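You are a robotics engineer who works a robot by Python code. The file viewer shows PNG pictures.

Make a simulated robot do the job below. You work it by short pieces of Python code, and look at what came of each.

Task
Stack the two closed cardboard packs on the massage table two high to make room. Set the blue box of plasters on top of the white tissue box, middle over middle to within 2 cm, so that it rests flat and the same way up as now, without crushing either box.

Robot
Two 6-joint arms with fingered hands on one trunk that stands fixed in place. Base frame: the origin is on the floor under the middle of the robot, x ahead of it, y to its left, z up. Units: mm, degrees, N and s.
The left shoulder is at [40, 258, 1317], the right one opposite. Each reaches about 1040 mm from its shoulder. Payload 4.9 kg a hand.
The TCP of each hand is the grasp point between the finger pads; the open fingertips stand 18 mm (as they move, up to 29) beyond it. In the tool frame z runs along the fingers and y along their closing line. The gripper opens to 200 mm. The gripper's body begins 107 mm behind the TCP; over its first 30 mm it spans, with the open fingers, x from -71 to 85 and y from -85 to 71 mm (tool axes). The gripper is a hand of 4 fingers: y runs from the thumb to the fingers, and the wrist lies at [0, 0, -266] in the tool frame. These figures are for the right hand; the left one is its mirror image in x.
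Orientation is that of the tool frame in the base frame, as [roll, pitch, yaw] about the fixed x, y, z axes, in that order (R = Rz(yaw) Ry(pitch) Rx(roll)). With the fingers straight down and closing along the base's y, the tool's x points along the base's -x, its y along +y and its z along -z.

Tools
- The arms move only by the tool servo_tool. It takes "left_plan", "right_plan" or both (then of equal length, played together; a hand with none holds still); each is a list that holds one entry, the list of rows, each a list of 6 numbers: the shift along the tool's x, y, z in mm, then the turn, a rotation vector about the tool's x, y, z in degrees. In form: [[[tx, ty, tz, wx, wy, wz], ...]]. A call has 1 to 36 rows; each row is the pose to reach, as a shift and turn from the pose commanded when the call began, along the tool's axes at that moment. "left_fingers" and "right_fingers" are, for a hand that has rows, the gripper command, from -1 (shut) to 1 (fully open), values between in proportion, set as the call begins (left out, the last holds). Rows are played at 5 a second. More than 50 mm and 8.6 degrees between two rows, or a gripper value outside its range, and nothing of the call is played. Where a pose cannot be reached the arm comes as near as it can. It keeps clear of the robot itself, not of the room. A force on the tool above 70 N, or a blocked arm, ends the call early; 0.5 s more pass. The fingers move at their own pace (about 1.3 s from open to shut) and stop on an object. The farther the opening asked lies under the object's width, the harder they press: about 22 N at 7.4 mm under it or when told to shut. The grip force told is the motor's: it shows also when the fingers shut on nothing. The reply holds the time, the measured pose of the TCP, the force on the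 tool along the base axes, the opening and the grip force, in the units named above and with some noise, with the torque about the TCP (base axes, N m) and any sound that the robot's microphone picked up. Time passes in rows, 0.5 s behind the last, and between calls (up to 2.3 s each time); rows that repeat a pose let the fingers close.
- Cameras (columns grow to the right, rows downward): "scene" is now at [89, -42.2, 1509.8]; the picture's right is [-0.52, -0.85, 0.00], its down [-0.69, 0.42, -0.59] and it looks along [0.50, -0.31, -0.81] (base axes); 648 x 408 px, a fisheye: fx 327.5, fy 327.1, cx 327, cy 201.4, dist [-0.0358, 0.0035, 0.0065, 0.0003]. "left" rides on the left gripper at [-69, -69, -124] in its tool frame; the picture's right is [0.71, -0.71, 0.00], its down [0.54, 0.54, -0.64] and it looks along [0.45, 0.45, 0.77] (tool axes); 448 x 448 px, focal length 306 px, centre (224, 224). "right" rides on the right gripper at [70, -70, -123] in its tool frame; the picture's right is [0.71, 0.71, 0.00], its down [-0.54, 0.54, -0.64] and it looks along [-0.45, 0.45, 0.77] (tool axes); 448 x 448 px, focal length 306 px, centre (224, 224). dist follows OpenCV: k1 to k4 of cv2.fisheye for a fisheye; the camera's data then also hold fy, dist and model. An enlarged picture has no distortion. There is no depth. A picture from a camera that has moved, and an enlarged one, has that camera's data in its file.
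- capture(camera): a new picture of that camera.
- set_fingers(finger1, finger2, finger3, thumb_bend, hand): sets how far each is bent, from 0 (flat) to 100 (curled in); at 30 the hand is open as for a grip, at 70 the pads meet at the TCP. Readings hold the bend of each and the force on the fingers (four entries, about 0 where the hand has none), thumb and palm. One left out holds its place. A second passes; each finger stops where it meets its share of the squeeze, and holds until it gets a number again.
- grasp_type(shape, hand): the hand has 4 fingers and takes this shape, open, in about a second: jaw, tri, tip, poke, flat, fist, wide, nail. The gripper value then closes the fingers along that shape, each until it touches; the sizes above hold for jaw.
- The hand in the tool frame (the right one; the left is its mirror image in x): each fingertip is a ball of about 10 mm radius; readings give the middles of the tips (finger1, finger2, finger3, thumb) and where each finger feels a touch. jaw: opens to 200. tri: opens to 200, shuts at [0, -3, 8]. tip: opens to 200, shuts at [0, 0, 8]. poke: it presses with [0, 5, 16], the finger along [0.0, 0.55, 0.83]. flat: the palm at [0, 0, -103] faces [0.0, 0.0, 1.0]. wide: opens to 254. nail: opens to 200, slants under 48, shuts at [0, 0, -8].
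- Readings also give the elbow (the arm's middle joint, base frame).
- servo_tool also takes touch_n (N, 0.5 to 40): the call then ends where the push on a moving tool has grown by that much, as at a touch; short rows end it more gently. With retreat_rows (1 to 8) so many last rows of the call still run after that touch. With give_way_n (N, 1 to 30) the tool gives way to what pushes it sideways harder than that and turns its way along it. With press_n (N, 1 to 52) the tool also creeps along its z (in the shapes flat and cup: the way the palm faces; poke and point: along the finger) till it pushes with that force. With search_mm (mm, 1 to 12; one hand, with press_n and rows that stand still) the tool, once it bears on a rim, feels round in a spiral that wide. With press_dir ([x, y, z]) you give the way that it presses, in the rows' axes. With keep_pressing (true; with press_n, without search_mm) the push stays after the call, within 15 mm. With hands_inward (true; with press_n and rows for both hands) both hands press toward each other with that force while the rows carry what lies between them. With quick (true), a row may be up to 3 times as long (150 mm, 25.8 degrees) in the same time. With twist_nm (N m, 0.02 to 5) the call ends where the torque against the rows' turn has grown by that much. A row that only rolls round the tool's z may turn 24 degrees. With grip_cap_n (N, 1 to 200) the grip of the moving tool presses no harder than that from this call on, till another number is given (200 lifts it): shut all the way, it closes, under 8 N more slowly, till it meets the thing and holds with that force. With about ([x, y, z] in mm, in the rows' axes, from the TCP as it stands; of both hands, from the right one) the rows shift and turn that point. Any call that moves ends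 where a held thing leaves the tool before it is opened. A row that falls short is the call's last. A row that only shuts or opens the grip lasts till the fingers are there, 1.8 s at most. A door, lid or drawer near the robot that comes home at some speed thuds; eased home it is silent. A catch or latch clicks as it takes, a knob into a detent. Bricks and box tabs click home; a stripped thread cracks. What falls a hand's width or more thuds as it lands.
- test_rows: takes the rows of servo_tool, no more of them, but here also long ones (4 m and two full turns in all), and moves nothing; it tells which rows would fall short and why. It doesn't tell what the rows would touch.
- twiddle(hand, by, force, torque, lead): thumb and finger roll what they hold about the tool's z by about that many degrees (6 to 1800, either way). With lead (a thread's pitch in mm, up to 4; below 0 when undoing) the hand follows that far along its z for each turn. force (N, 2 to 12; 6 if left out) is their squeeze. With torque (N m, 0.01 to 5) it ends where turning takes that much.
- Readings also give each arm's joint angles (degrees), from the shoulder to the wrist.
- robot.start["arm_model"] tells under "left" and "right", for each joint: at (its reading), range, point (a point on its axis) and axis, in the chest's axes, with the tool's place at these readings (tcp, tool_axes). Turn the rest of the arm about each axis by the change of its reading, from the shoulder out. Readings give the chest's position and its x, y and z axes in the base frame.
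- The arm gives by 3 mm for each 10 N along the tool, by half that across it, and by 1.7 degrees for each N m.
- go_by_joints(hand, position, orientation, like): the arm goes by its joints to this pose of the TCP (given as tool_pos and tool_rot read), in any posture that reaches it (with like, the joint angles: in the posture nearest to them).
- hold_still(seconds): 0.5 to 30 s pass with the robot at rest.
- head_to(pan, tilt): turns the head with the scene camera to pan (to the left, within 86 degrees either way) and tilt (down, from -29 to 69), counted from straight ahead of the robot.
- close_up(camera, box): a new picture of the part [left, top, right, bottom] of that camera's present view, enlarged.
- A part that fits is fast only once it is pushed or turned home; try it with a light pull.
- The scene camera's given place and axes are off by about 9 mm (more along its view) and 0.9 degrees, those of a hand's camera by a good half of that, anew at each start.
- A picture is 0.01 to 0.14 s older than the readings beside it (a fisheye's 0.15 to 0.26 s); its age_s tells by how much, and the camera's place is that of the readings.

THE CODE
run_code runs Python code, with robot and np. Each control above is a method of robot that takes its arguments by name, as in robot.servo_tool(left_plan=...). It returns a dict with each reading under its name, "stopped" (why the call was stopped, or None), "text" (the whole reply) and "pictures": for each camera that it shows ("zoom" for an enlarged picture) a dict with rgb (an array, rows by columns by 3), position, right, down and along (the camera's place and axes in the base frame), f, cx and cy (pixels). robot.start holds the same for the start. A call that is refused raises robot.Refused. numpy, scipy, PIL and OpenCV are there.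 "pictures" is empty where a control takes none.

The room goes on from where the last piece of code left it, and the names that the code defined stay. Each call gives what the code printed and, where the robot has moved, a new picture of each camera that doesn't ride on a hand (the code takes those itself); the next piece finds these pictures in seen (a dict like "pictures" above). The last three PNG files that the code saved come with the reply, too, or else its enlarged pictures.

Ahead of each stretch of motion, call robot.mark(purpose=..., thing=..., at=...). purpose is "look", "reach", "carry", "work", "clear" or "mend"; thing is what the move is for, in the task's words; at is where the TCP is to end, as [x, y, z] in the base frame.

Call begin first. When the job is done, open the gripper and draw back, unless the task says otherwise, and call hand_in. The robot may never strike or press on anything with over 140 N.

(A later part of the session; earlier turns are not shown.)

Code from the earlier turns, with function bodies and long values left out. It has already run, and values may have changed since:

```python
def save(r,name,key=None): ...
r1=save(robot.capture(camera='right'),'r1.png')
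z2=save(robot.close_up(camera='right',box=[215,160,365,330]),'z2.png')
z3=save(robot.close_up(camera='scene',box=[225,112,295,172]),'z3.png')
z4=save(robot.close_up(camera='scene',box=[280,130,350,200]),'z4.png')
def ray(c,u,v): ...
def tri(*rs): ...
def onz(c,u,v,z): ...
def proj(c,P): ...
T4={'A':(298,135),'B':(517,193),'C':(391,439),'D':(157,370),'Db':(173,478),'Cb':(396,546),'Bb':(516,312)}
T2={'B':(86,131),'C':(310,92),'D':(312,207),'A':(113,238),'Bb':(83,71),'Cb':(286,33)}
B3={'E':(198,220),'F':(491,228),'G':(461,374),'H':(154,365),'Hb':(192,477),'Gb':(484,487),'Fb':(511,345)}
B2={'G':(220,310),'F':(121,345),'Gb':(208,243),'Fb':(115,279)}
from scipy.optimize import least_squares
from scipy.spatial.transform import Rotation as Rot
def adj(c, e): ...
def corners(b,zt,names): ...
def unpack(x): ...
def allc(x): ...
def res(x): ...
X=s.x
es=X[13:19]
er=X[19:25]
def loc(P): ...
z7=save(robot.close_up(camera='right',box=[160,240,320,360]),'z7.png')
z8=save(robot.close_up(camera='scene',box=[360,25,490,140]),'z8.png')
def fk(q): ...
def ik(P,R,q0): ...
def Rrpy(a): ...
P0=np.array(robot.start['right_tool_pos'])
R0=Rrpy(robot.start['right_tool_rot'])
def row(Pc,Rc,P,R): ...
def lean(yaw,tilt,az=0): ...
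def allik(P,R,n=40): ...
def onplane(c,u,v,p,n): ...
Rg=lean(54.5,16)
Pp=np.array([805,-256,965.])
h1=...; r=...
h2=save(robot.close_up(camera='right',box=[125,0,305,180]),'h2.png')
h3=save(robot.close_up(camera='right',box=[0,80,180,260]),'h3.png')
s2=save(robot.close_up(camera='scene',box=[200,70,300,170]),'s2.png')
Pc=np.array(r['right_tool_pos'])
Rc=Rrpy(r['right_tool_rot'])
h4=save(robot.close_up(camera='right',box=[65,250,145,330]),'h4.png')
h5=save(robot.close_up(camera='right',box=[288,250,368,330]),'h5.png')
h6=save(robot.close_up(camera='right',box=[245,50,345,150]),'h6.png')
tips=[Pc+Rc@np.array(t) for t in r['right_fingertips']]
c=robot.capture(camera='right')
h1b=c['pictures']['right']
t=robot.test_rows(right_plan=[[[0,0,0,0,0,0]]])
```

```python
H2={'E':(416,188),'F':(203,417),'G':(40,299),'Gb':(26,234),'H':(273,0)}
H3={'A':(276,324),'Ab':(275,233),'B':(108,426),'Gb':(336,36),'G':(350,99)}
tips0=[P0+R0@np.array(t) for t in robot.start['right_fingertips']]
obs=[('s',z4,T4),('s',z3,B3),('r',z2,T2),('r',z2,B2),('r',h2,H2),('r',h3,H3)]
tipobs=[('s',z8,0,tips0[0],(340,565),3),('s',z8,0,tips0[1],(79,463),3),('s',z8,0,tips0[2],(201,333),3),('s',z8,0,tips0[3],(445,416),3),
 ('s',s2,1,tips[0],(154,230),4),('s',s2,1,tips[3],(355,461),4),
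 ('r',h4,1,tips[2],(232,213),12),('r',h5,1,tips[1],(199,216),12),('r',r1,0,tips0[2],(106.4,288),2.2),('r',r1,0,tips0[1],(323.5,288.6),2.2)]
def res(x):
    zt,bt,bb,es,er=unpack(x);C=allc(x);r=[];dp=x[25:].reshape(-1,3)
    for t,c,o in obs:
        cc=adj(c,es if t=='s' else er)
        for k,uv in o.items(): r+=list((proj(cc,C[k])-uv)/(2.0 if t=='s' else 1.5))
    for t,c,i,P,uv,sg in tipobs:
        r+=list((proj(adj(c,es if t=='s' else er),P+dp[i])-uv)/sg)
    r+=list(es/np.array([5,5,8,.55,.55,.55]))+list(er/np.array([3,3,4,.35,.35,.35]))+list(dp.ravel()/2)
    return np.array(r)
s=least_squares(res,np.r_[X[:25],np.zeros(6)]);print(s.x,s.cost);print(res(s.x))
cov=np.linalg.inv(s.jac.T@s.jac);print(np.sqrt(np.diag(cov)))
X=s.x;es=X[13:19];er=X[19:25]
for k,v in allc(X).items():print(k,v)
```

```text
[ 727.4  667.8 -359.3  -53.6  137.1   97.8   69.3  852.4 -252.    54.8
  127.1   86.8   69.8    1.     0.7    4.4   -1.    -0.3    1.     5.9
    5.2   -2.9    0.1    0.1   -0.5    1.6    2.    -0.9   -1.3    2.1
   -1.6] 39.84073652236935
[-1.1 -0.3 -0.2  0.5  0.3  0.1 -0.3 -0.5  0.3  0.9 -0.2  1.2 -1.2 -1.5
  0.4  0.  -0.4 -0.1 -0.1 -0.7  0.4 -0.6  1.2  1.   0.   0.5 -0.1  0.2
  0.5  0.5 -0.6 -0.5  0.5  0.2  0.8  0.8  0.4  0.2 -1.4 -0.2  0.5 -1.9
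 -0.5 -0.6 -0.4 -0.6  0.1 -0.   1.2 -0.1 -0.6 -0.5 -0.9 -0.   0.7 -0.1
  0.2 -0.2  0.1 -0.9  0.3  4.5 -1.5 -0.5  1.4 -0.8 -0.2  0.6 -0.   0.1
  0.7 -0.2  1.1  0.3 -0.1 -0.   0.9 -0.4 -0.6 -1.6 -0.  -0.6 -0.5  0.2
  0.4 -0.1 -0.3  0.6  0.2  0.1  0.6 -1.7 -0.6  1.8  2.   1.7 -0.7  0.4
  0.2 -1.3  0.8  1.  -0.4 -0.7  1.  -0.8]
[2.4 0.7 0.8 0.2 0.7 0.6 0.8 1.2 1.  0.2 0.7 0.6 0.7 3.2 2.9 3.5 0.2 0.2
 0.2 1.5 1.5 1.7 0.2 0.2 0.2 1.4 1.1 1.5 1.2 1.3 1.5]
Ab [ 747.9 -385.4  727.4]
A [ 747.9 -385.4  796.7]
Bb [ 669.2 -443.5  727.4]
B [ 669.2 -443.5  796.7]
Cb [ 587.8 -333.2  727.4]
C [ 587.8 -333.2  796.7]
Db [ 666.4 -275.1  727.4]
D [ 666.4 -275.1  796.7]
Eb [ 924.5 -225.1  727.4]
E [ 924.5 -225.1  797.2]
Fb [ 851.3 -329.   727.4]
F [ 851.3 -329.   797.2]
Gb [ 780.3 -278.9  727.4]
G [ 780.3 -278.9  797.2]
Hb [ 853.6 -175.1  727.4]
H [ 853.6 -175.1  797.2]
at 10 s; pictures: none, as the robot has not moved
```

```python
H3.pop('Ab')
s=least_squares(res,X);X=s.x;es=X[13:19];er=X[19:25];print(X,s.cost)
zt,bt,bb,_,_=unpack(X)
cb=bb[:2];ub=np.array([np.cos(np.radians(bb[2])),np.sin(np.radians(bb[2]))]);vb=np.array([ub[1],-ub[0]])
z3a=adj(z3,es);z7a=adj(z7,er);h6a=adj(h6,er)
print([loc(tri(ray(z3a,*a),ray(z7a,*b))[0]) for a,b in [((333,207),(258,240)),((297,172),(268,268))]])
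for z,uvs in [(752,[(122,225)]),(773,[(150,262),(115,310),(112,345),(130,380)]),(794,[(200,265),(160,315),(155,350)]),(815,[(260,315),(210,375),(200,415)])]:
    print(z,[loc(onz(h6a,*uv,z)) for uv in uvs])
print('tissue A,D',loc(allc(X)['A']),loc(allc(X)['D']))
def finger(rr):
    a0=np.array([39.7,18.4,4]);a1=np.array([0,-31,-57.]);L=np.array([61,41,28.5])
    def pts(t):
        a=np.radians(a0+(a1-a0)*t);return np.c_[56+np.r_[0,np.cumsum(L*np.sin(a))],-107+np.r_[0,np.cumsum(L*np.cos(a))]]
    ts=np.linspace(-.3,1.1,300);t=ts[np.argmin([abs(pts(t)[-1,0]-rr) for t in ts])];return pts(t)
dirs={'f1':[1,0,0],'f2':[0,1,0],'f3':[-1,0,0],'th':[0,-1,0]}
def report(P,R):
    print('P',P,'wrist',np.linalg.norm(P-265.7*R[:,2]-[40,-258,1317]))
    for n,d in dirs.items():
        d=R@np.array(d,float)
        def W(rr): return np.array([loc(P+d*a+R[:,2]*b)-[0,0,zt] for a,b in finger(rr)])
        for rr in np.arange(110,5,-1.):
            w=W(rr)[-1]
            if abs(w[0])<bb[3]/2+10 and abs(w[1])<bb[4]/2+10: break
        print(n,'open',W(110)[-1],'lowest',min(W(q)[-1,2] for q in np.arange(rr,110,5)).round(),'closed r',rr,W(rr)[-1],W(rr)[-2])
for tilt,off in [(13,(-18,-26)),(15,(-17,-22)),(12,(-20,-26))]:
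    R=lean(bb[2],tilt);P=np.r_[cb+off[0]*ub+off[1]*vb,zt+52]
    report(P,R)
    print(robot.test_rows(right_plan=[[row(Pp,Rg,P,R)]])['text'])
```

```text
[ 728.3  667.9 -359.8  -53.8  137.5   97.4   68.2  852.4 -252.2   54.7
  127.    86.9   69.2    0.6    1.3    4.6   -0.9   -0.3    1.     5.6
    5.6   -2.7    0.2    0.1   -0.4    1.7    1.9   -0.9   -1.5    1.9
   -1.5] 24.989325736006474
[array([ 15.9,  80.8, 773.6]), array([ 27.8,  79.4, 794.3])]
752 [array([ 36.2,  73.4, 752. ])]
773 [array([ 34.5,  73.9, 773. ]), array([ 20.6,  76.4, 773. ]), array([ 14.1,  83.3, 773. ]), array([ 11.2,  95.4, 773. ])]
794 [array([ 41.6,  70.9, 794. ]), array([ 27.5,  72.9, 794. ]), array([ 21.1,  79.1, 794. ])]
815 [array([ 43.1,  78.1, 815. ]), array([ 26.3,  80.4, 815. ]), array([ 18.6,  86.9, 815. ])]
tissue A,D [-170.1   -7.8  796.5] [-126.4 -138.1  796.5]
P [ 820.8 -251.8  780.3] wrist 772.7103964782965
f1 open [ 91.9 -26.   59.2] lowest 50.0 closed r 90.0 [ 73.  -24.6  50.4] [ 73.4 -29.8  78.4]
f2 open [-18.4  83.4  65.1] lowest 51.0 closed r 77.0 [-16.9  52.8  50.7] [-20.5  55.4  78.8]
f3 open [-126.   -23.3   30.6] lowest 27.0 closed r 58.0 [-73.3 -22.3  28.3] [-89.6 -26.7  51.3]
th open [ -15.7 -132.7   24.7] lowest 22.0 closed r 30.0 [-16.1 -53.3  34.8] [-18.5 -76.7  50.9]
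every row is in reach
right fingertips at the last pose, as now bent (base frame): [[884.0, -163.0, 787.0], [910.0, -315.0, 793.0], [761.0, -341.0, 758.0], [735.0, -188.0, 752.0]]
P [ 824.6 -253.3  780.3] wrist 768.7057545314126
f1 open [ 92.8 -22.2  61.4] lowest 52.0 closed r 89.0 [ 73.1 -20.5  51.9] [ 73.2 -26.5  79.8]
f2 open [-17.7  87.   68.2] lowest 52.0 closed r 73.0 [-15.7  52.6  51.7] [-19.9  55.8  79.7]
f3 open [-124.6  -18.7   28.6] lowest 25.0 closed r 59.0 [-72.8 -17.5  27.1] [-89.3 -22.7  49.8]
th open [ -14.1 -127.9   21.8] lowest 20.0 closed r 35.0 [-14.4 -53.4  31.7] [-17.3 -76.3  48.4]
every row is in reach
right fingertips at the last pose, as now bent (base frame): [[888.0, -164.0, 789.0], [913.0, -317.0, 796.0], [766.0, -342.0, 756.0], [740.0, -190.0, 749.0]]
P [ 819.6 -253.5  780.3] wrist 775.4876836629276
f1 open [ 90.  -25.9  58.1] lowest 50.0 closed r 92.0 [ 72.8 -24.7  50.1] [ 72.9 -29.5  78.2]
f2 open [-20.3  83.6  63.6] lowest 50.0 closed r 77.0 [-18.9  52.7  49.6] [-22.3  55.8  77.7]
f3 open [-128.3  -23.6   31.7] lowest 27.0 closed r 55.0 [-72.8 -22.6  29.3] [-89.5 -26.7  52. ]
th open [ -18.  -133.1   26.2] lowest 23.0 closed r 29.0 [-18.3 -52.7  35.6] [-20.5 -76.   51.8]
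every row is in reach
right fingertips at the last pose, as now bent (base frame): [[883.0, -165.0, 786.0], [909.0, -317.0, 791.0], [760.0, -342.0, 759.0], [733.0, -190.0, 754.0]]
at 10 s; pictures: scene
```

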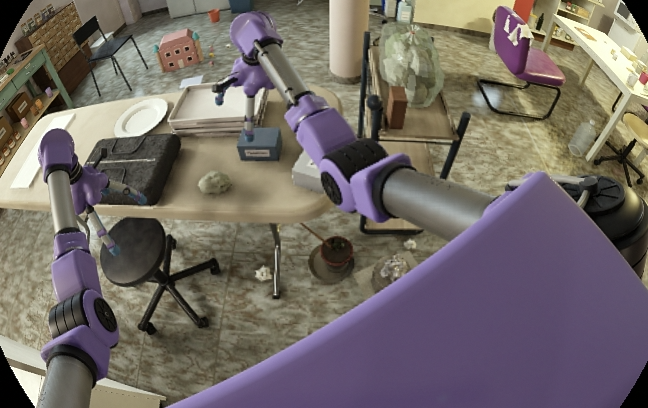

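```python
from scipy.spatial.transform import Slerp
Rk=lean(bb[2],15);Pk=np.r_[cb-17*ub-22*vb,zt+52]
sl=Slerp([0,1],Rot.from_matrix([Rg,Rk]))
rows=[]
n=12
for i in range(1,n+1):
    t=i/n;e=t*t*(3-2*t);e=1-(1-e)**1.3;a=min(1,e/0.6);a=a*a*(3-2*a)
    P=np.r_[Pp[:2]+(Pk[:2]-Pp[:2])*a,Pp[2]+(Pk[2]-Pp[2])*e]
    rows.append(row(Pp,Rg,P,sl(a).as_matrix()));print(P)
robot.mark(purpose='reach',thing='blue box of plasters',at=Pk.tolist())
r=robot.servo_tool(right_plan=[rows])
def show(r): print(r['stopped']);print('\n'.join(l for l in r['text'].split('\n') if not l.startswith(('left','chest','head'))))
show(r);print(Pk,Rot.from_matrix(Rk).as_euler('xyz',degrees=True))
g1=save(robot.capture(camera='right'),'g1.png')
g2=save(robot.close_up(camera='scene',box=[205,85,315,195]),'g2.png')
```

```text
[ 805.1 -256.   960.3]
[ 806.3 -255.8  947.4]
[ 810.  -255.3  928.4]
[ 815.9 -254.5  905.3]
[ 821.9 -253.7  880.3]
[ 824.6 -253.3  855.3]
[ 824.6 -253.3  832.1]
[ 824.6 -253.3  812.2]
[ 824.6 -253.3  796.8]
[ 824.6 -253.3  786.5]
[ 824.6 -253.3  781.4]
[ 824.6 -253.3  780.3]
None
t: 12.9
right_tool_pos: [824.5, -252.4, 781.6]
right_tool_rot: [167.6, -8.7, 55.6]
right_wrist_force: [1.1, 0.9, 0.4]
right_moment: [-0.02, 0.0, 0.02]
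right_grip_width: 199.8
right_grip_force: 0.0
right_shape: jaw
right_bend: [30.0, 30.0, 30.0, 30.0]
right_finger forces: [0.0, 0.0, 0.0, 0.1, 0.0, 0.1]
right_fingertips: [[109.2, -0.1, 7.5], [-1.0, 109.9, 7.6], [-108.3, -0.2, 7.6], [-0.1, -109.3, 7.3]]
right_joint angles: [56.0, -0.4, 0.0, 24.7, 21.6, -77.4, 57.5]
right_elbow: [368.7, -257.0, 1134.6]
right joints allow a turn about the tool's z of: [110.0, -230.0]
[ 824.6 -253.3  780.3] [167.7  -8.6  55.6]
at 13 s; pictures: scene, g1.png, g2.png
```

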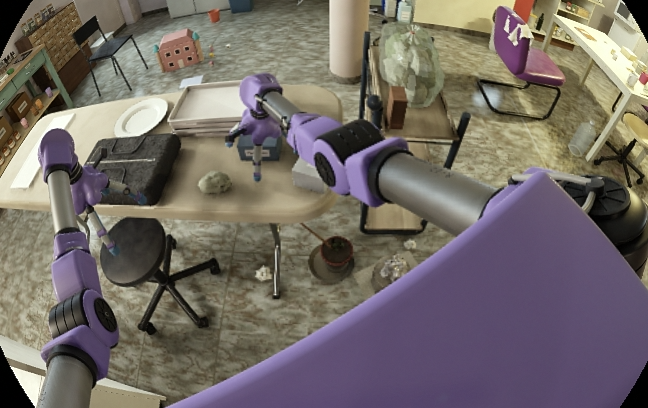

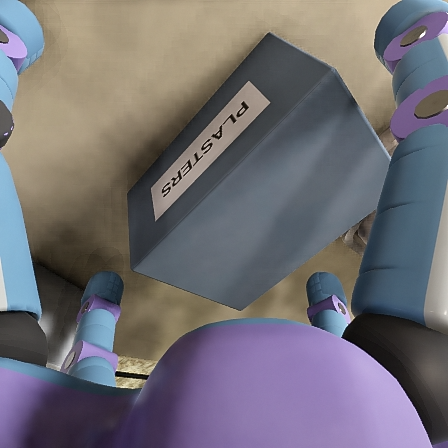

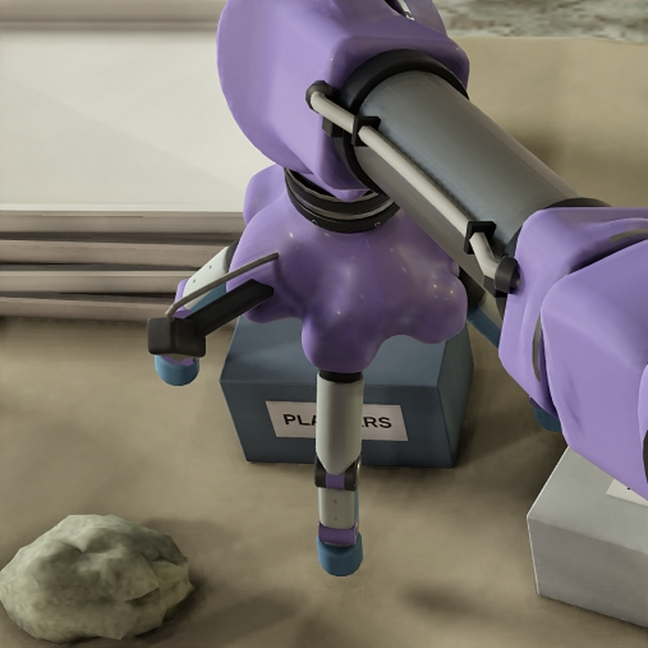

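```python
G1={'Hb':(270,32),'H':(333,68),'G':(131,270),'Gb':(128,192),'F':(241,310)}
print({k:proj(adj(g1,er),allc(X)[k]).round(1).tolist() for k in G1})
obs.append(('r',g1,G1))
s=least_squares(res,X);X=s.x;es=X[13:19];er=X[19:25];print(X,s.cost)
print(res(X)[66:76])
zt,bt,bb,_,_=unpack(X);cb=bb[:2]
report(Pk,Rk)
```

```text
{'Hb': [267.7, 27.7], 'H': [336.7, 65.5], 'G': [127.6, 273.8], 'Gb': [124.8, 192.9], 'F': [240.4, 313.9]}
[ 726.6  667.4 -358.5  -53.9  138.    98.    68.6  853.4 -250.6   54.6
  127.4   87.4   68.7    0.7    2.2    1.1   -1.    -0.3    1.     5.7
    3.5   -4.9    0.1    0.1   -0.3    0.7    1.8   -1.3   -1.5    3.3
   -1.6] 36.15019881450999
[-1.5 -1.9  1.3 -0.9 -1.   0.9 -1.3  0.3 -0.2  0.9]
P [ 824.6 -253.3  780.3] wrist 768.7057545314126
f1 open [ 90.9 -22.1  63.1] lowest 54.0 closed r 91.0 [ 73.1 -20.5  54.3] [ 72.7 -26.6  82.2]
f2 open [-19.5  87.1  69.9] lowest 54.0 closed r 74.0 [-17.6  53.6  53.6] [-21.8  56.5  81.7]
f3 open [-126.4  -18.6   30.2] lowest 27.0 closed r 58.0 [-73.7 -17.5  29. ] [-90.4 -22.6  51.5]
th open [ -16.  -127.8   23.4] lowest 21.0 closed r 35.0 [-16.3 -53.3  33.4] [-19.2 -76.2  50.1]
at 13 s; pictures: none, as the robot has not moved
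```

```python
robot.mark(purpose='reach',thing='blue box of plasters',at=Pk.tolist())
r=robot.servo_tool(right_plan=[[[0,0,0,0,0,0]]],right_fingers=-1,grip_cap_n=7)
show(r)
g3=save(robot.capture(camera='right'),'g3.png')
g4=save(robot.close_up(camera='scene',box=[205,85,315,195]),'g4.png')
```

```text
None
t: 18.4
right_tool_pos: [824.1, -252.3, 781.4]
right_tool_rot: [167.6, -8.7, 55.6]
right_wrist_force: [-0.4, 0.4, -0.7]
right_mean force: [0.17, 0.1, 0.0]
right_moment: [-0.03, -0.01, 0.01]
right_grip_width: 92.0
right_grip_force: 0.1
right_shape: jaw
right_bend: [41.0, 42.0, 46.0, 60.0]
right_finger forces: [0.4, 0.0, 0.0, 0.0, 0.0, 0.0]
right_fingertips: [[81.2, -0.3, 7.6], [-0.2, 79.7, 8.8], [-69.5, -1.3, 8.6], [0.0, -35.0, 7.5]]
right_touch: [[72.2, 0.2, 7.0], -, -, -]
right_joint angles: [55.9, -0.4, 0.0, 24.7, 21.6, -77.5, 57.5]
right_elbow: [366.4, -255.0, 1135.0]
right joints allow a turn about the tool's z of: [110.0, -230.0]
at 19 s; pictures: scene, g3.png, g4.png
```

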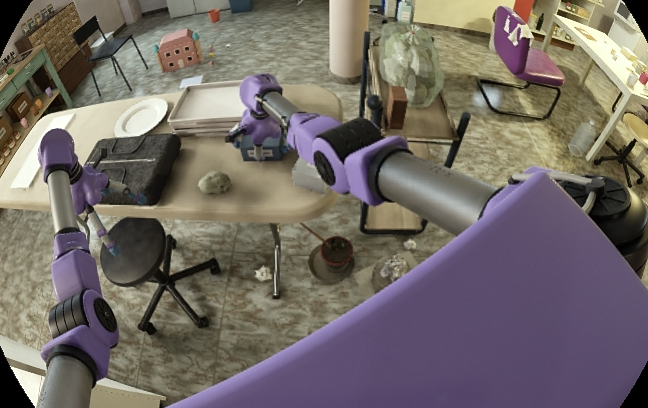

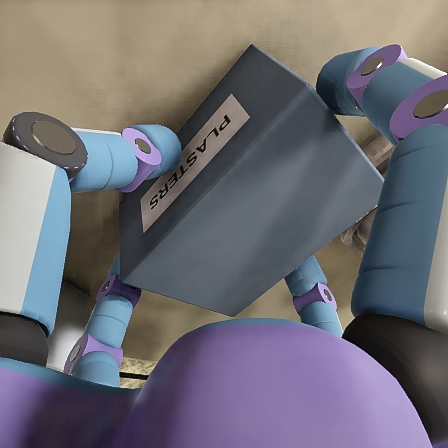

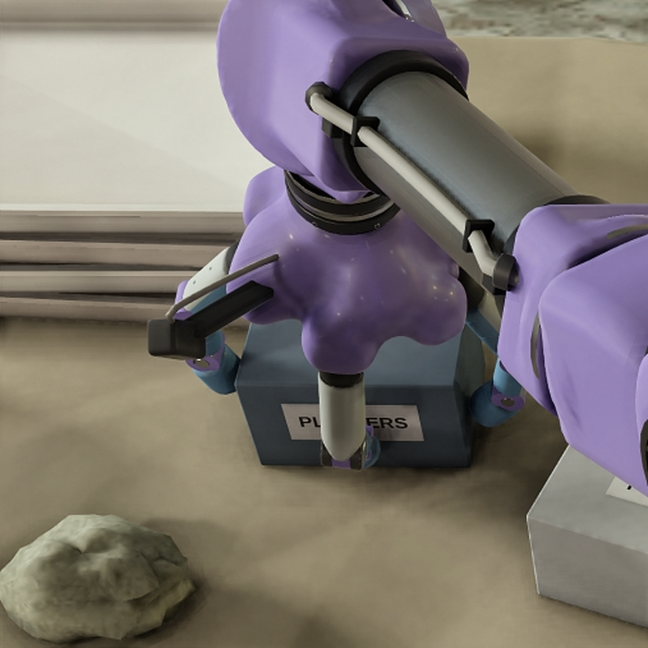

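```python
r=robot.hold_still(seconds=0.5)
show(r)
g5=save(robot.capture(camera='right'),'g5.png')
```

```text
None
t: 19.1
right_tool_pos: [823.1, -253.2, 780.3]
right_tool_rot: [167.6, -8.7, 55.6]
right_wrist_force: [0.4, -0.3, 0.5]
right_mean force: [-0.07, -0.17, -0.27]
right_moment: [-0.03, 0.04, 0.02]
right_grip_width: 86.4
right_grip_force: 7.2
right_shape: jaw
right_bend: [42.0, 43.0, 47.0, 61.0]
right_finger forces: [4.9, 5.6, 5.1, 0.0, 4.2, 0.1]
right_fingertips: [[79.4, -1.3, 8.5], [0.0, 77.5, 8.5], [-67.4, -0.9, 7.9], [0.3, -30.2, 7.3]]
right_touch: [[71.2, -0.6, 6.6], [0.8, 71.1, 7.1], [-59.9, -1.9, 10.1], [-0.8, -21.7, 9.6]]
right_joint angles: [55.9, -0.4, 0.0, 24.7, 21.6, -77.4, 57.5]
right_elbow: [366.4, -255.0, 1135.0]
at 19 s; pictures: scene, g5.png
```

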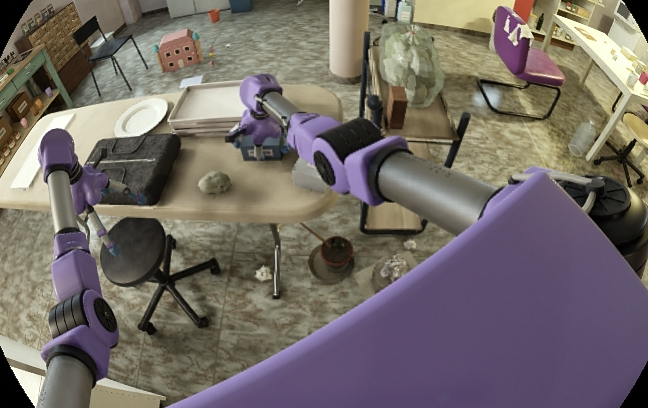

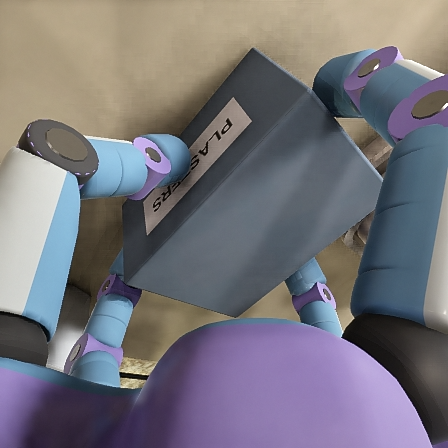

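```python
SG={'E':(1,-1),'F':(-1,-1),'G':(-1,1),'H':(1,1)}
def boxpts(p):
    R=Rot.from_euler('xyz',p[3:],degrees=True).as_matrix();out={}
    for n,(a,b) in SG.items():
        out[n]=p[:3]+R@np.array([a*bb[3]/2,b*bb[4]/2,bb[5]/2]);out[n+'b']=p[:3]+R@np.array([a*bb[3]/2,b*bb[4]/2,-bb[5]/2])
    return out
def fitbox(c,o,p0):
    ca=adj(c,er)
    s=least_squares(lambda p:np.concatenate([proj(ca,boxpts(p)[k])-uv for k,uv in o.items()]),p0);return s.x,s.fun
p0=np.r_[bb[:2],zt+bb[5]/2,0,0,bb[2]]
pb1,f=fitbox(g1,G1,p0);print(pb1,f)
pb5,f=fitbox(g5,{'Hb':(252,47),'H':(309,86),'G':(125,286),'Gb':(123,205),'F':(236,317)},p0);print(pb5,f)
Pl=Pk+np.array([-22,-6,112.])
rows=[];n=9
for i in range(1,n+1):
    t=i/n;e=t*t*(3-2*t)
    rows.append(row(Pk,Rk,Pk+(Pl-Pk)*np.array([e**2,e**2,e]),Rk))
robot.mark(purpose='carry',thing='blue box of plasters',at=Pl.tolist())
r=robot.servo_tool(right_plan=[rows]);show(r)
g6=save(robot.capture(camera='right'),'g6.png')
g7=save(robot.close_up(camera='scene',box=[195,65,345,215]),'g7.png')
```

```text
[ 854.6 -251.7  759.7   -0.7   -0.3   54.6] [-1.1 -0.5  0.5  0.4 -0.  -0.7  0.6  0.  -0.1  0.7]
[ 849.7 -259.5  760.3   -0.3    0.6   56.6] [-0.7 -0.8  0.3  0.9 -0.1 -1.8 -0.5  0.8  0.9  1. ]
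None
t: 21.4
right_tool_pos: [800.5, -257.8, 893.4]
right_tool_rot: [167.6, -8.7, 55.6]
right_wrist_force: [0.4, 0.3, -1.2]
right_moment: [0.04, 0.04, 0.05]
right_grip_width: 86.3
right_grip_force: 7.2
right_shape: jaw
right_bend: [42.0, 43.0, 47.0, 61.0]
right_finger forces: [4.9, 5.4, 4.7, 0.0, 4.1, 0.0]
right_fingertips: [[79.4, -1.3, 8.5], [0.0, 77.5, 8.5], [-67.4, -0.9, 7.9], [0.2, -28.8, 6.6]]
right_touch: [[71.3, 0.0, 7.0], [0.3, 70.2, 7.6], [-59.7, -1.4, 9.1], [-0.8, -22.1, 9.4]]
right_joint angles: [47.7, 0.0, 0.0, 55.7, 34.2, -107.1, 69.4]
right_elbow: [338.4, -259.4, 1088.6]
right joints allow a turn about the tool's z of: [100.0, -240.0]
at 21 s; pictures: scene, g6.png, g7.png
```

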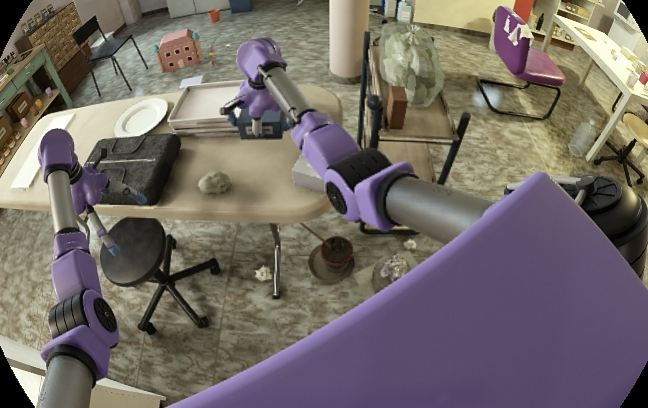

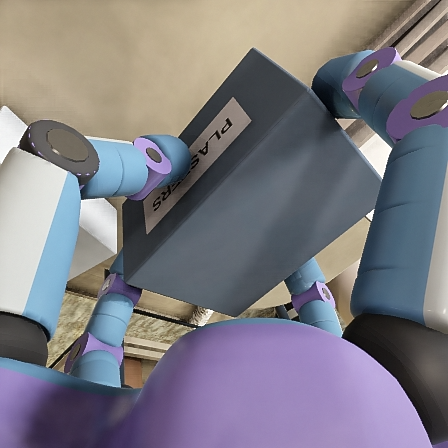

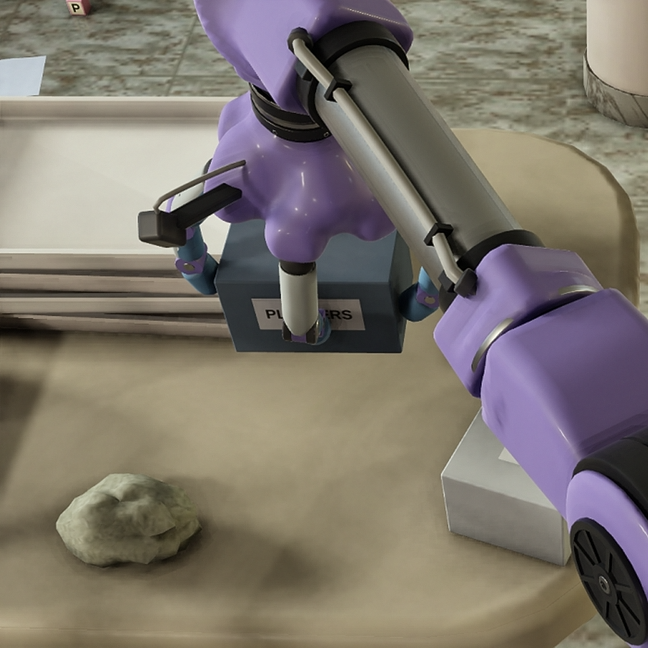

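```python
zt,bt,bb,_,_=unpack(X)
dyaw=(bt[2]+180)-pb5[5];Rz=Rot.from_euler('z',dyaw,degrees=True).as_matrix()
off=Pk-pb5[:3]
Bt=np.r_[bt[:2],pb5[2]+bt[5]]
Pt=Bt+Rz@off;Rt=Rz@Rk;print(dyaw,Pt)
Bl=Pl-off;Bh=Bt+[0,0,18]
rows=[];n=15;q=np.array(r['right_joint angles'])
for i in range(1,n+1):
    t=i/n;e=t*t*(3-2*t)
    Ri=Rot.from_euler('z',dyaw*e,degrees=True).as_matrix()
    B=Bl+(Bh-Bl)*np.array([e,e,t**2*(3-2*t)*t**1.5])
    rows.append(row(Pl,Rk,B+Ri@off,Ri@Rk))
    q,err=ik(B+Ri@off,Ri@Rk,q);print(B,q,round(err,1),fk(q)[2][3])
Ph=Pt+[0,0,18]
t=robot.test_rows(right_plan=[rows]);print(t['text'])
if 'every row is in reach' in t['text']:
    robot.mark(purpose='carry',thing='blue box of plasters',at=Ph.tolist())
    r=robot.servo_tool(right_plan=[rows]);show(r)
    k1=save(robot.capture(camera='right'),'k1.png')
    k2=save(robot.close_up(camera='scene',box=[265,105,375,215]),'k2.png')
```

```text
69.55131855108473 [ 652.9 -379.8  848.8]
[ 825.6 -266.7  872.3] [  47.4    0.4   -0.    55.9   34.7 -107.2   68.4] 0.0 [ 337.1 -260.4 1088.8]
[ 819.9 -270.   872.3] [  46.3    1.1   -0.    58.    36.6 -108.5   66.2] 0.0 [ 332.2 -265.  1082.7]
[ 811.  -275.2  872.1] [  44.6    2.2    0.    60.9   39.5 -110.3   63. ] 0.0 [ 325.  -272.3 1074.3]
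[ 799.6 -281.8  871.7] [  42.6    3.7   -0.    64.1   43.3 -112.5   58.8] 0.0 [ 316.3 -282.4 1065.2]
[ 786.1 -289.6  871.1] [  40.6    5.6   -0.    67.2   47.7 -114.9   54. ] 0.0 [ 306.8 -294.7 1056.5]
[ 771.3 -298.2  870.1] [  38.7    7.8    0.    70.    52.7 -117.3   48.8] 0.0 [ 296.9 -308.8 1049.1]
[ 755.6 -307.4  868.7] [  37.    10.2    0.    72.2   57.8 -119.7   43.4] 0.0 [ 287.2 -323.9 1043.3]
[ 739.6 -316.7  866.9] [  35.4   12.6    0.    74.    62.9 -121.8   37.8] 0.0 [ 277.9 -339.2 1039.2]
[ 723.8 -325.8  864.7] [  34.1   14.8    0.    75.2   67.6 -123.8   32.3] 0.0 [ 269.5 -353.7 1036.7]
[ 709.  -334.4  862.1] [  33.    16.9    0.    76.    71.8 -125.6   27. ] 0.0 [ 262.  -366.8 1035.4]
[ 695.5 -342.2  859.2] [  32.1   18.7    0.    76.4   75.3 -127.1   22.1] 0.0 [ 255.6 -377.7 1034.9]
[ 684.1 -348.8  856. ] [  31.4   20.1    0.    76.6   78.1 -128.2   17.8] 0.0 [ 250.4 -386.4 1034.8]
[ 675.2 -354.   852.8] [  30.8   21.1    0.    76.6   79.9 -129.    14.4] 0.0 [ 246.5 -392.6 1034.8]
[ 669.5 -357.3  849.7] [  30.4   21.7    0.    76.4   81.  -129.4   11.9] 0.0 [ 243.9 -396.2 1034.6]
[ 667.4 -358.5  846.9] [  30.2   21.9   -0.    76.2   81.1 -129.2   10.8] 0.0 [ 242.7 -397.2 1034.3]
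every row is in reach
right fingertips at the last pose, as now bent (base frame): [[608.0, -315.0, 871.0], [717.0, -336.0, 876.0], [691.0, -433.0, 849.0], [630.0, -394.0, 854.0]]
None
t: 24.8
right_tool_pos: [653.1, -381.1, 866.9]
right_tool_rot: [167.7, -8.5, 125.1]
right_wrist_force: [-0.6, 0.5, -0.9]
right_moment: [-0.02, 0.0, -0.02]
right_grip_width: 86.1
right_grip_force: 7.0
right_shape: jaw
right_bend: [42.0, 43.0, 47.0, 61.0]
right_finger forces: [5.1, 5.2, 4.7, 0.1, 2.9, 0.1]
right_fingertips: [[79.4, -1.3, 8.5], [-0.3, 77.5, 7.6], [-66.7, 0.3, 7.8], [-0.2, -29.8, 6.7]]
right_touch: [[70.9, -0.1, 7.1], [0.9, 69.3, 6.7], [-59.6, -0.9, 9.6], [0.0, -22.0, 9.0]]
right_joint angles: [30.3, 21.9, 0.0, 76.2, 81.0, -129.2, 10.8]
right_elbow: [242.1, -396.5, 1037.4]
right joints allow a turn about the tool's z of: [160.0, -180.0]
at 25 s; pictures: scene, k1.png, k2.png
```

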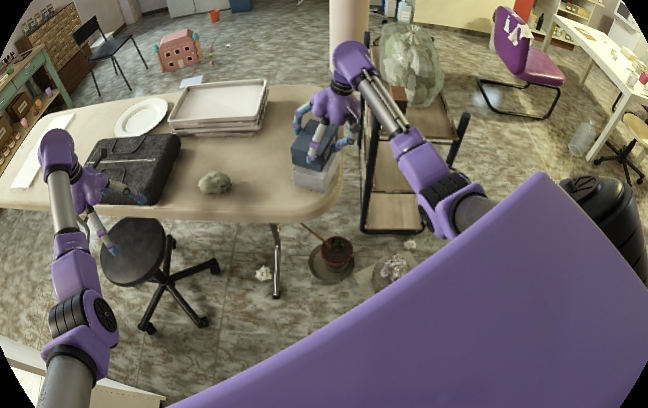

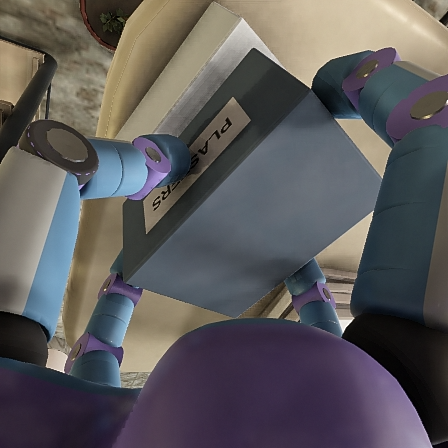

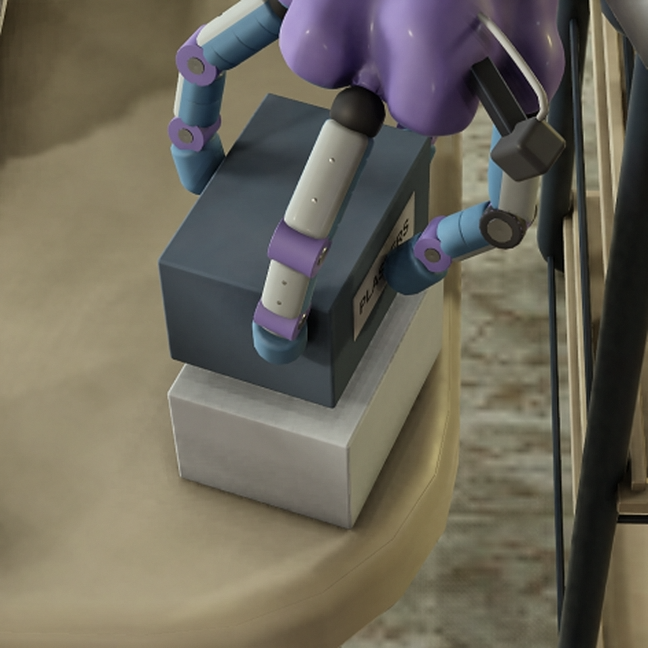

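```python
K1={'Hb':(252,47),'H':(309,86),'G':(125,286),'Gb':(123,205),'F':(236,317)}
pk,f=fitbox(k1,K1,np.r_[Bh,0,0,126]);print(pk,f)
C=allc(X);k1a=adj(k1,er);k2a=adj(k2,es)
print('tissue in hand cam',{k:proj(k1a,C[k]).round().tolist() for k in ('C','Cb','B','Bb','D')})
print('tissue in scene',{k:proj(k2a,C[k]).round().tolist() for k in ('C','Cb','D','Db')})
print('blue in scene',{k:proj(k2a,v).round().tolist() for k,v in boxpts(pk).items()})
print('tissue centre',bt[:3],'top',zt+bt[5],'blue bottom',[round(v[2],1) for k,v in boxpts(pk).items() if 'b' in k])
k3=save(robot.close_up(camera='right',box=[170,0,330,160]),'k3.png')
print({k:proj(adj(k3,er),C[k]).round().tolist() for k in ('C','Cb')})
```

```text
[ 668.5 -358.5  846.2   -0.3    0.7  126.2] [-0.7 -0.8  0.3  0.9 -0.1 -1.8 -0.5  0.8  0.9  1. ]
tissue in hand cam {'C': [243.0, 21.0], 'Cb': [215.0, 4.0], 'B': [111.0, 191.0], 'Bb': [112.0, 146.0], 'D': [329.0, 124.0]}
tissue in scene {'C': [347.0, 448.0], 'Cb': [350.0, 530.0], 'D': [168.0, 394.0], 'Db': [181.0, 478.0]}
blue in scene {'E': [164.0, 271.0], 'Eb': [178.0, 367.0], 'F': [270.0, 99.0], 'Fb': [278.0, 198.0], 'G': [432.0, 141.0], 'Gb': [430.0, 240.0], 'H': [335.0, 320.0], 'Hb': [339.0, 415.0]}
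tissue centre [ 667.4 -358.5  -53.9] top 795.1660132387689 blue bottom [np.float64(811.3), np.float64(812.9), np.float64(812.4), np.float64(810.8)]
{'C': [206.0, 60.0], 'Cb': [126.0, 11.0]}
at 25 s; pictures: k3.png
```

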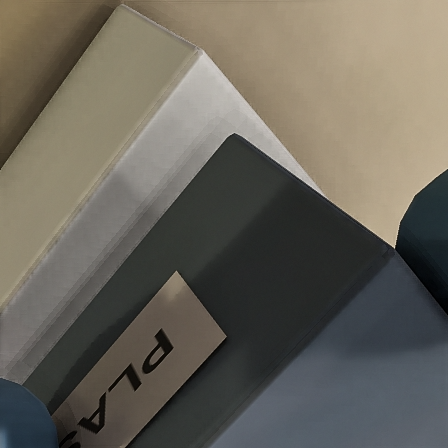

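```python
ds=[4,8,11,13.5,15]+list(np.arange(16,25,1.0))
rows=[row(Ph,Rt,Ph+np.array([-3*min(1,d/11),-0.5*min(1,d/11),-d]),Rt) for d in ds]
robot.mark(purpose='carry',thing='blue box of plasters',at=(Pt+[-3,-.5,0]).tolist())
r=robot.servo_tool(right_plan=[rows],touch_n=2.5);show(r)
m1=save(robot.capture(camera='right'),'m1.png')
m2=save(robot.close_up(camera='scene',box=[265,105,375,215]),'m2.png')
```

```text
stopped in row 10 (right hand): the force on the tool changed by as much as was asked; the commanded pose now lies on the row's line, as far along as the tool got
t: 27.3
right_tool_pos: [649.7, -380.9, 850.6]
right_tool_rot: [167.8, -8.5, 125.2]
right_wrist_force: [-0.1, 0.1, 1.2]
right_moment: [-0.06, 0.02, 0.03]
right_grip_width: 86.0
right_grip_force: 7.7
right_shape: jaw
right_bend: [42.0, 43.0, 47.0, 61.0]
right_finger forces: [5.1, 5.4, 4.8, 0.0, 3.5, 0.1]
right_fingertips: [[79.3, 0.5, 8.4], [0.7, 77.8, 8.2], [-66.7, 0.3, 7.8], [-0.2, -29.8, 6.7]]
right_touch: [[71.4, -0.1, 7.1], [-0.2, 71.3, 7.6], [-58.9, -1.0, 9.3], [-0.1, -22.5, 9.2]]
right_joint angles: [29.2, 21.6, 0.0, 75.5, 78.9, -126.6, 8.6]
right_elbow: [238.0, -395.6, 1028.4]
right joints allow a turn about the tool's z of: [160.0, -180.0]
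stopped in row 10 (right hand): the force on the tool changed by as much as was asked; the commanded pose now lies on the row's line, as far along as the tool got
at 27 s; pictures: scene, m1.png, m2.png
```

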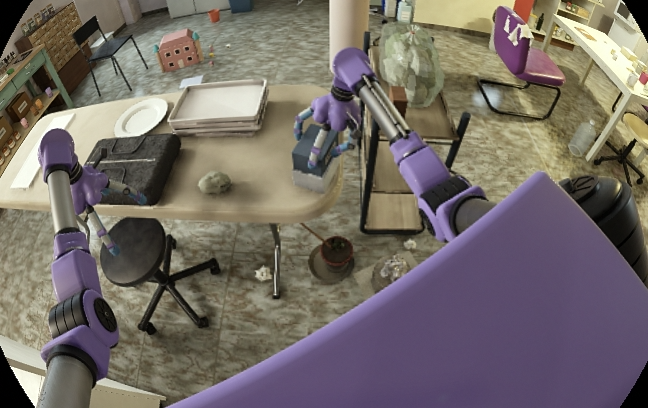

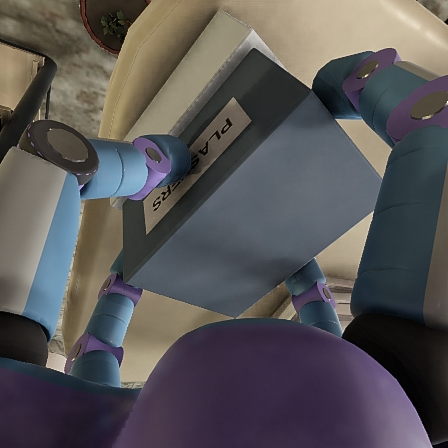

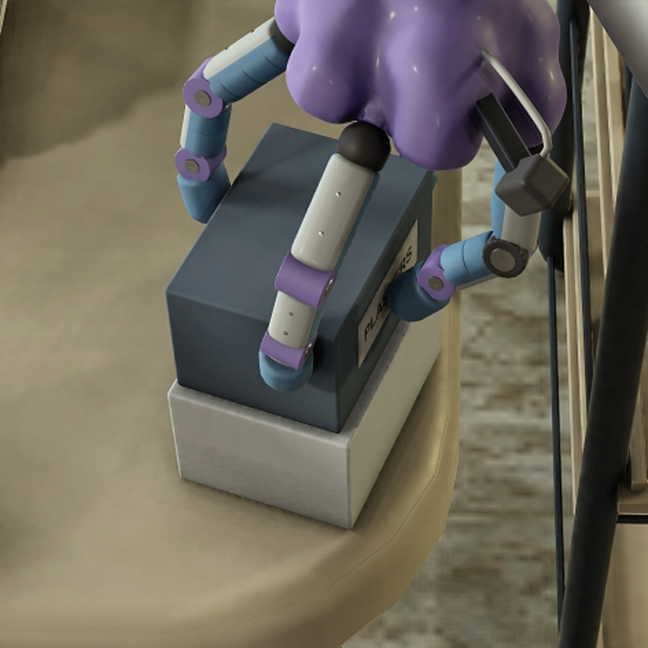

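```python
Pn=np.array(r['right_tool_pos']);Pe=Pn+[-45,-35,150]
rows=[];n=10
for i in range(1,n+1):
    t=i/n;e=t*t*(3-2*t);a=max(0,(e-0.45)/0.55)**1.5
    rows.append(row(Pn,Rt,Pn+(Pe-Pn)*np.array([a,a,e]),Rt))
t=robot.test_rows(right_plan=[rows]);print(t['text'])
robot.mark(purpose='clear',thing='blue box of plasters',at=Pe.tolist())
r=robot.servo_tool(right_plan=[[[0,0,0,0,0,0]]],right_fingers=1);show(r)
if r['right_grip_width']>180 and 'every row is in reach' in t['text']:
    r=robot.servo_tool(right_plan=[rows]);show(r)
n1=save(robot.capture(camera='right'),'n1.png')
n2=save(robot.close_up(camera='scene',box=[275,115,360,200]),'n2.png')
n3=save(robot.close_up(camera='scene',box=[150,60,300,180]),'n3.png')
```

```text
every row is in reach
right fingertips at the last pose, as now bent (base frame): [[561.0, -349.0, 1004.0], [669.0, -371.0, 1009.0], [644.0, -467.0, 983.0], [581.0, -430.0, 987.0]]
None
t: 29.0
right_tool_pos: [652.1, -379.7, 849.8]
right_tool_rot: [167.6, -8.6, 125.1]
right_wrist_force: [-0.1, -0.3, -0.6]
right_mean force: [0.08, -0.09, 0.22]
right_moment: [0.03, -0.01, 0.02]
right_grip_width: 197.9
right_grip_force: 0.0
right_shape: jaw
right_bend: [30.0, 30.0, 30.0, 31.0]
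right_finger forces: [0.0, 0.0, 0.1, 0.0, 0.1, 0.0]
right_fingertips: [[110.4, -0.2, 7.1], [0.6, 109.7, 7.7], [-109.7, 0.0, 7.5], [-0.3, -109.7, 7.5]]
right_joint angles: [29.1, 21.6, 0.0, 75.6, 78.9, -126.4, 8.5]
right_elbow: [233.9, -393.8, 1030.6]
right joints allow a turn about the tool's z of: [160.0, -180.0]
None
t: 31.5
right_tool_pos: [604.2, -417.0, 1002.5]
right_tool_rot: [167.6, -8.5, 125.1]
right_wrist_force: [0.0, 0.5, -0.3]
right_moment: [0.01, -0.01, 0.01]
right_grip_width: 197.9
right_grip_force: 0.0
right_shape: jaw
right_bend: [30.0, 30.0, 30.0, 31.0]
right_finger forces: [0.0, 0.1, 0.2, 0.0, 0.0, 0.0]
right_fingertips: [[110.4, -0.2, 7.1], [0.6, 109.7, 7.7], [-109.7, 0.0, 7.5], [-0.3, -109.7, 7.5]]
right_joint angles: [31.2, 33.9, 0.0, 91.2, 116.7, -156.0, 41.2]
right_elbow: [229.1, -463.9, 1071.3]
right joints allow a turn about the tool's z of: [130.0, -210.0]
at 31 s; pictures: scene, n1.png, n2.png, n3.png
```

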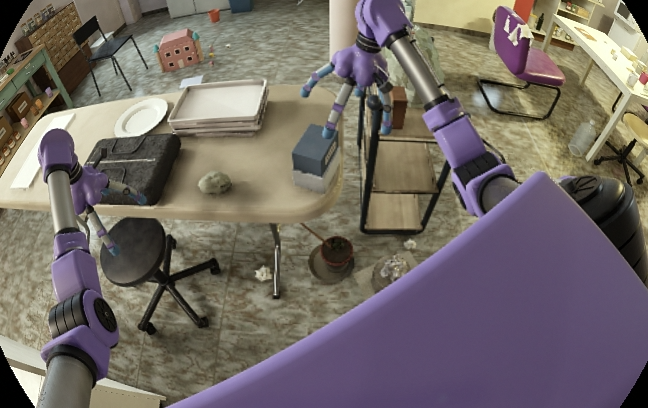

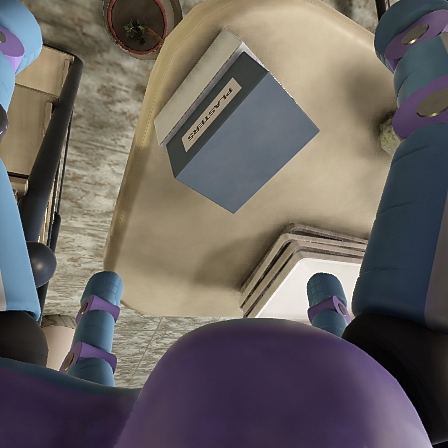

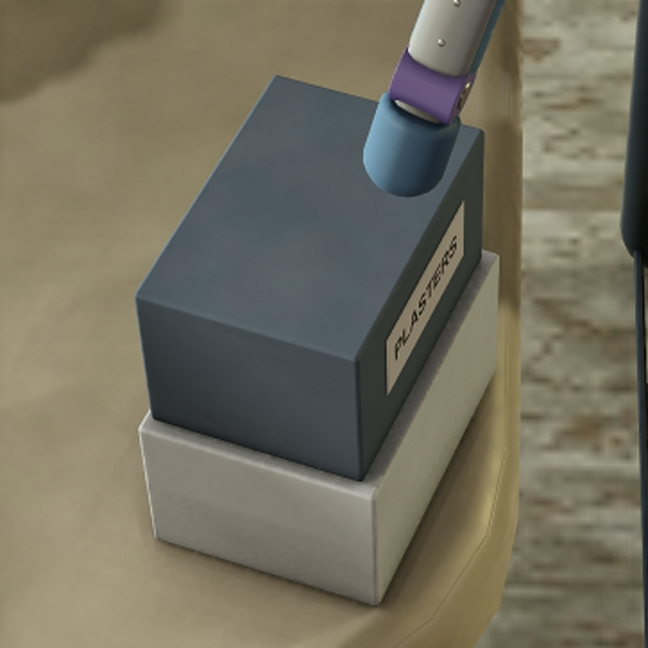

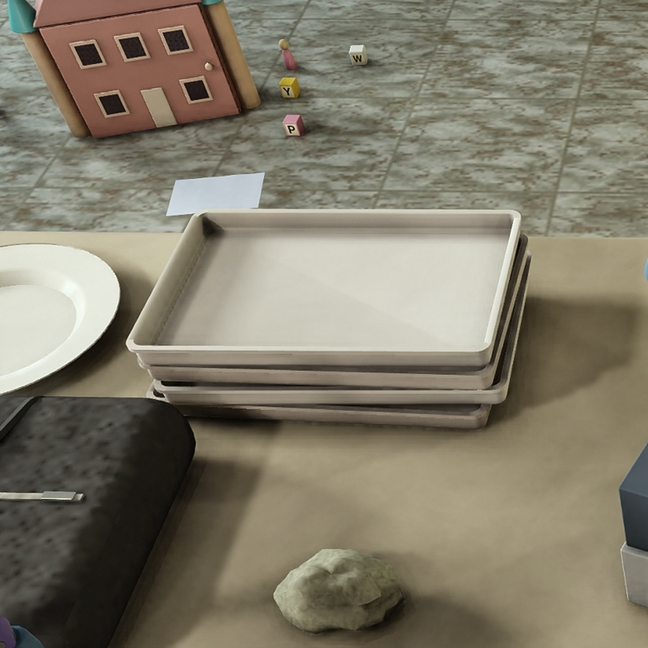

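```python
n2a=adj(n2,es);ztop=zt+bt[5]
Bc=np.mean([onz(n2a,*uv,ztop+bb[5]) for uv in [(276,75),(484,130),(357,361),(136,297)]],axis=0)
Tc=np.mean([onz(n2a,*uv,ztop) for uv in [(139,428),(499,255)]],axis=0)
Bb=np.mean([onz(n2a,*uv,ztop) for uv in [(153,417),(481,258)]],axis=0)
print('blue top middle',Bc,'blue base middle',Bb,'tissue middle',Tc,'first fit',bt[:2])
print('offset',np.linalg.norm((Bc-Tc)[:2]),np.linalg.norm((Bb-Tc)[:2]))
print(fitbox(n1,{'Hb':(244,51),'H':(269,71),'E':(320,130),'F':(234,213),'G':(175,177),'Gb':(166,146)},np.r_[Bt,0,0,126]))
```

```text
blue top middle [ 669.6 -359.1  863.9] blue base middle [ 670.1 -358.9  795.2] tissue middle [ 667.8 -358.9  795.2] first fit [ 667.4 -358.5]
offset 1.826764718917099 2.2968066500251263
(array([ 667.3, -357.2,  829.8,    0.3,    1.1,  125.1]), array([-0.6,  0.1, -0.1, -0.2, -0.1,  0.5,  0.3,  0.6,  0.4,  0.1,  0.1,
       -1. ]))
at 31 s; pictures: none, as the robot has not moved
```

Request:
hand_in()

```text
Handed in.
```

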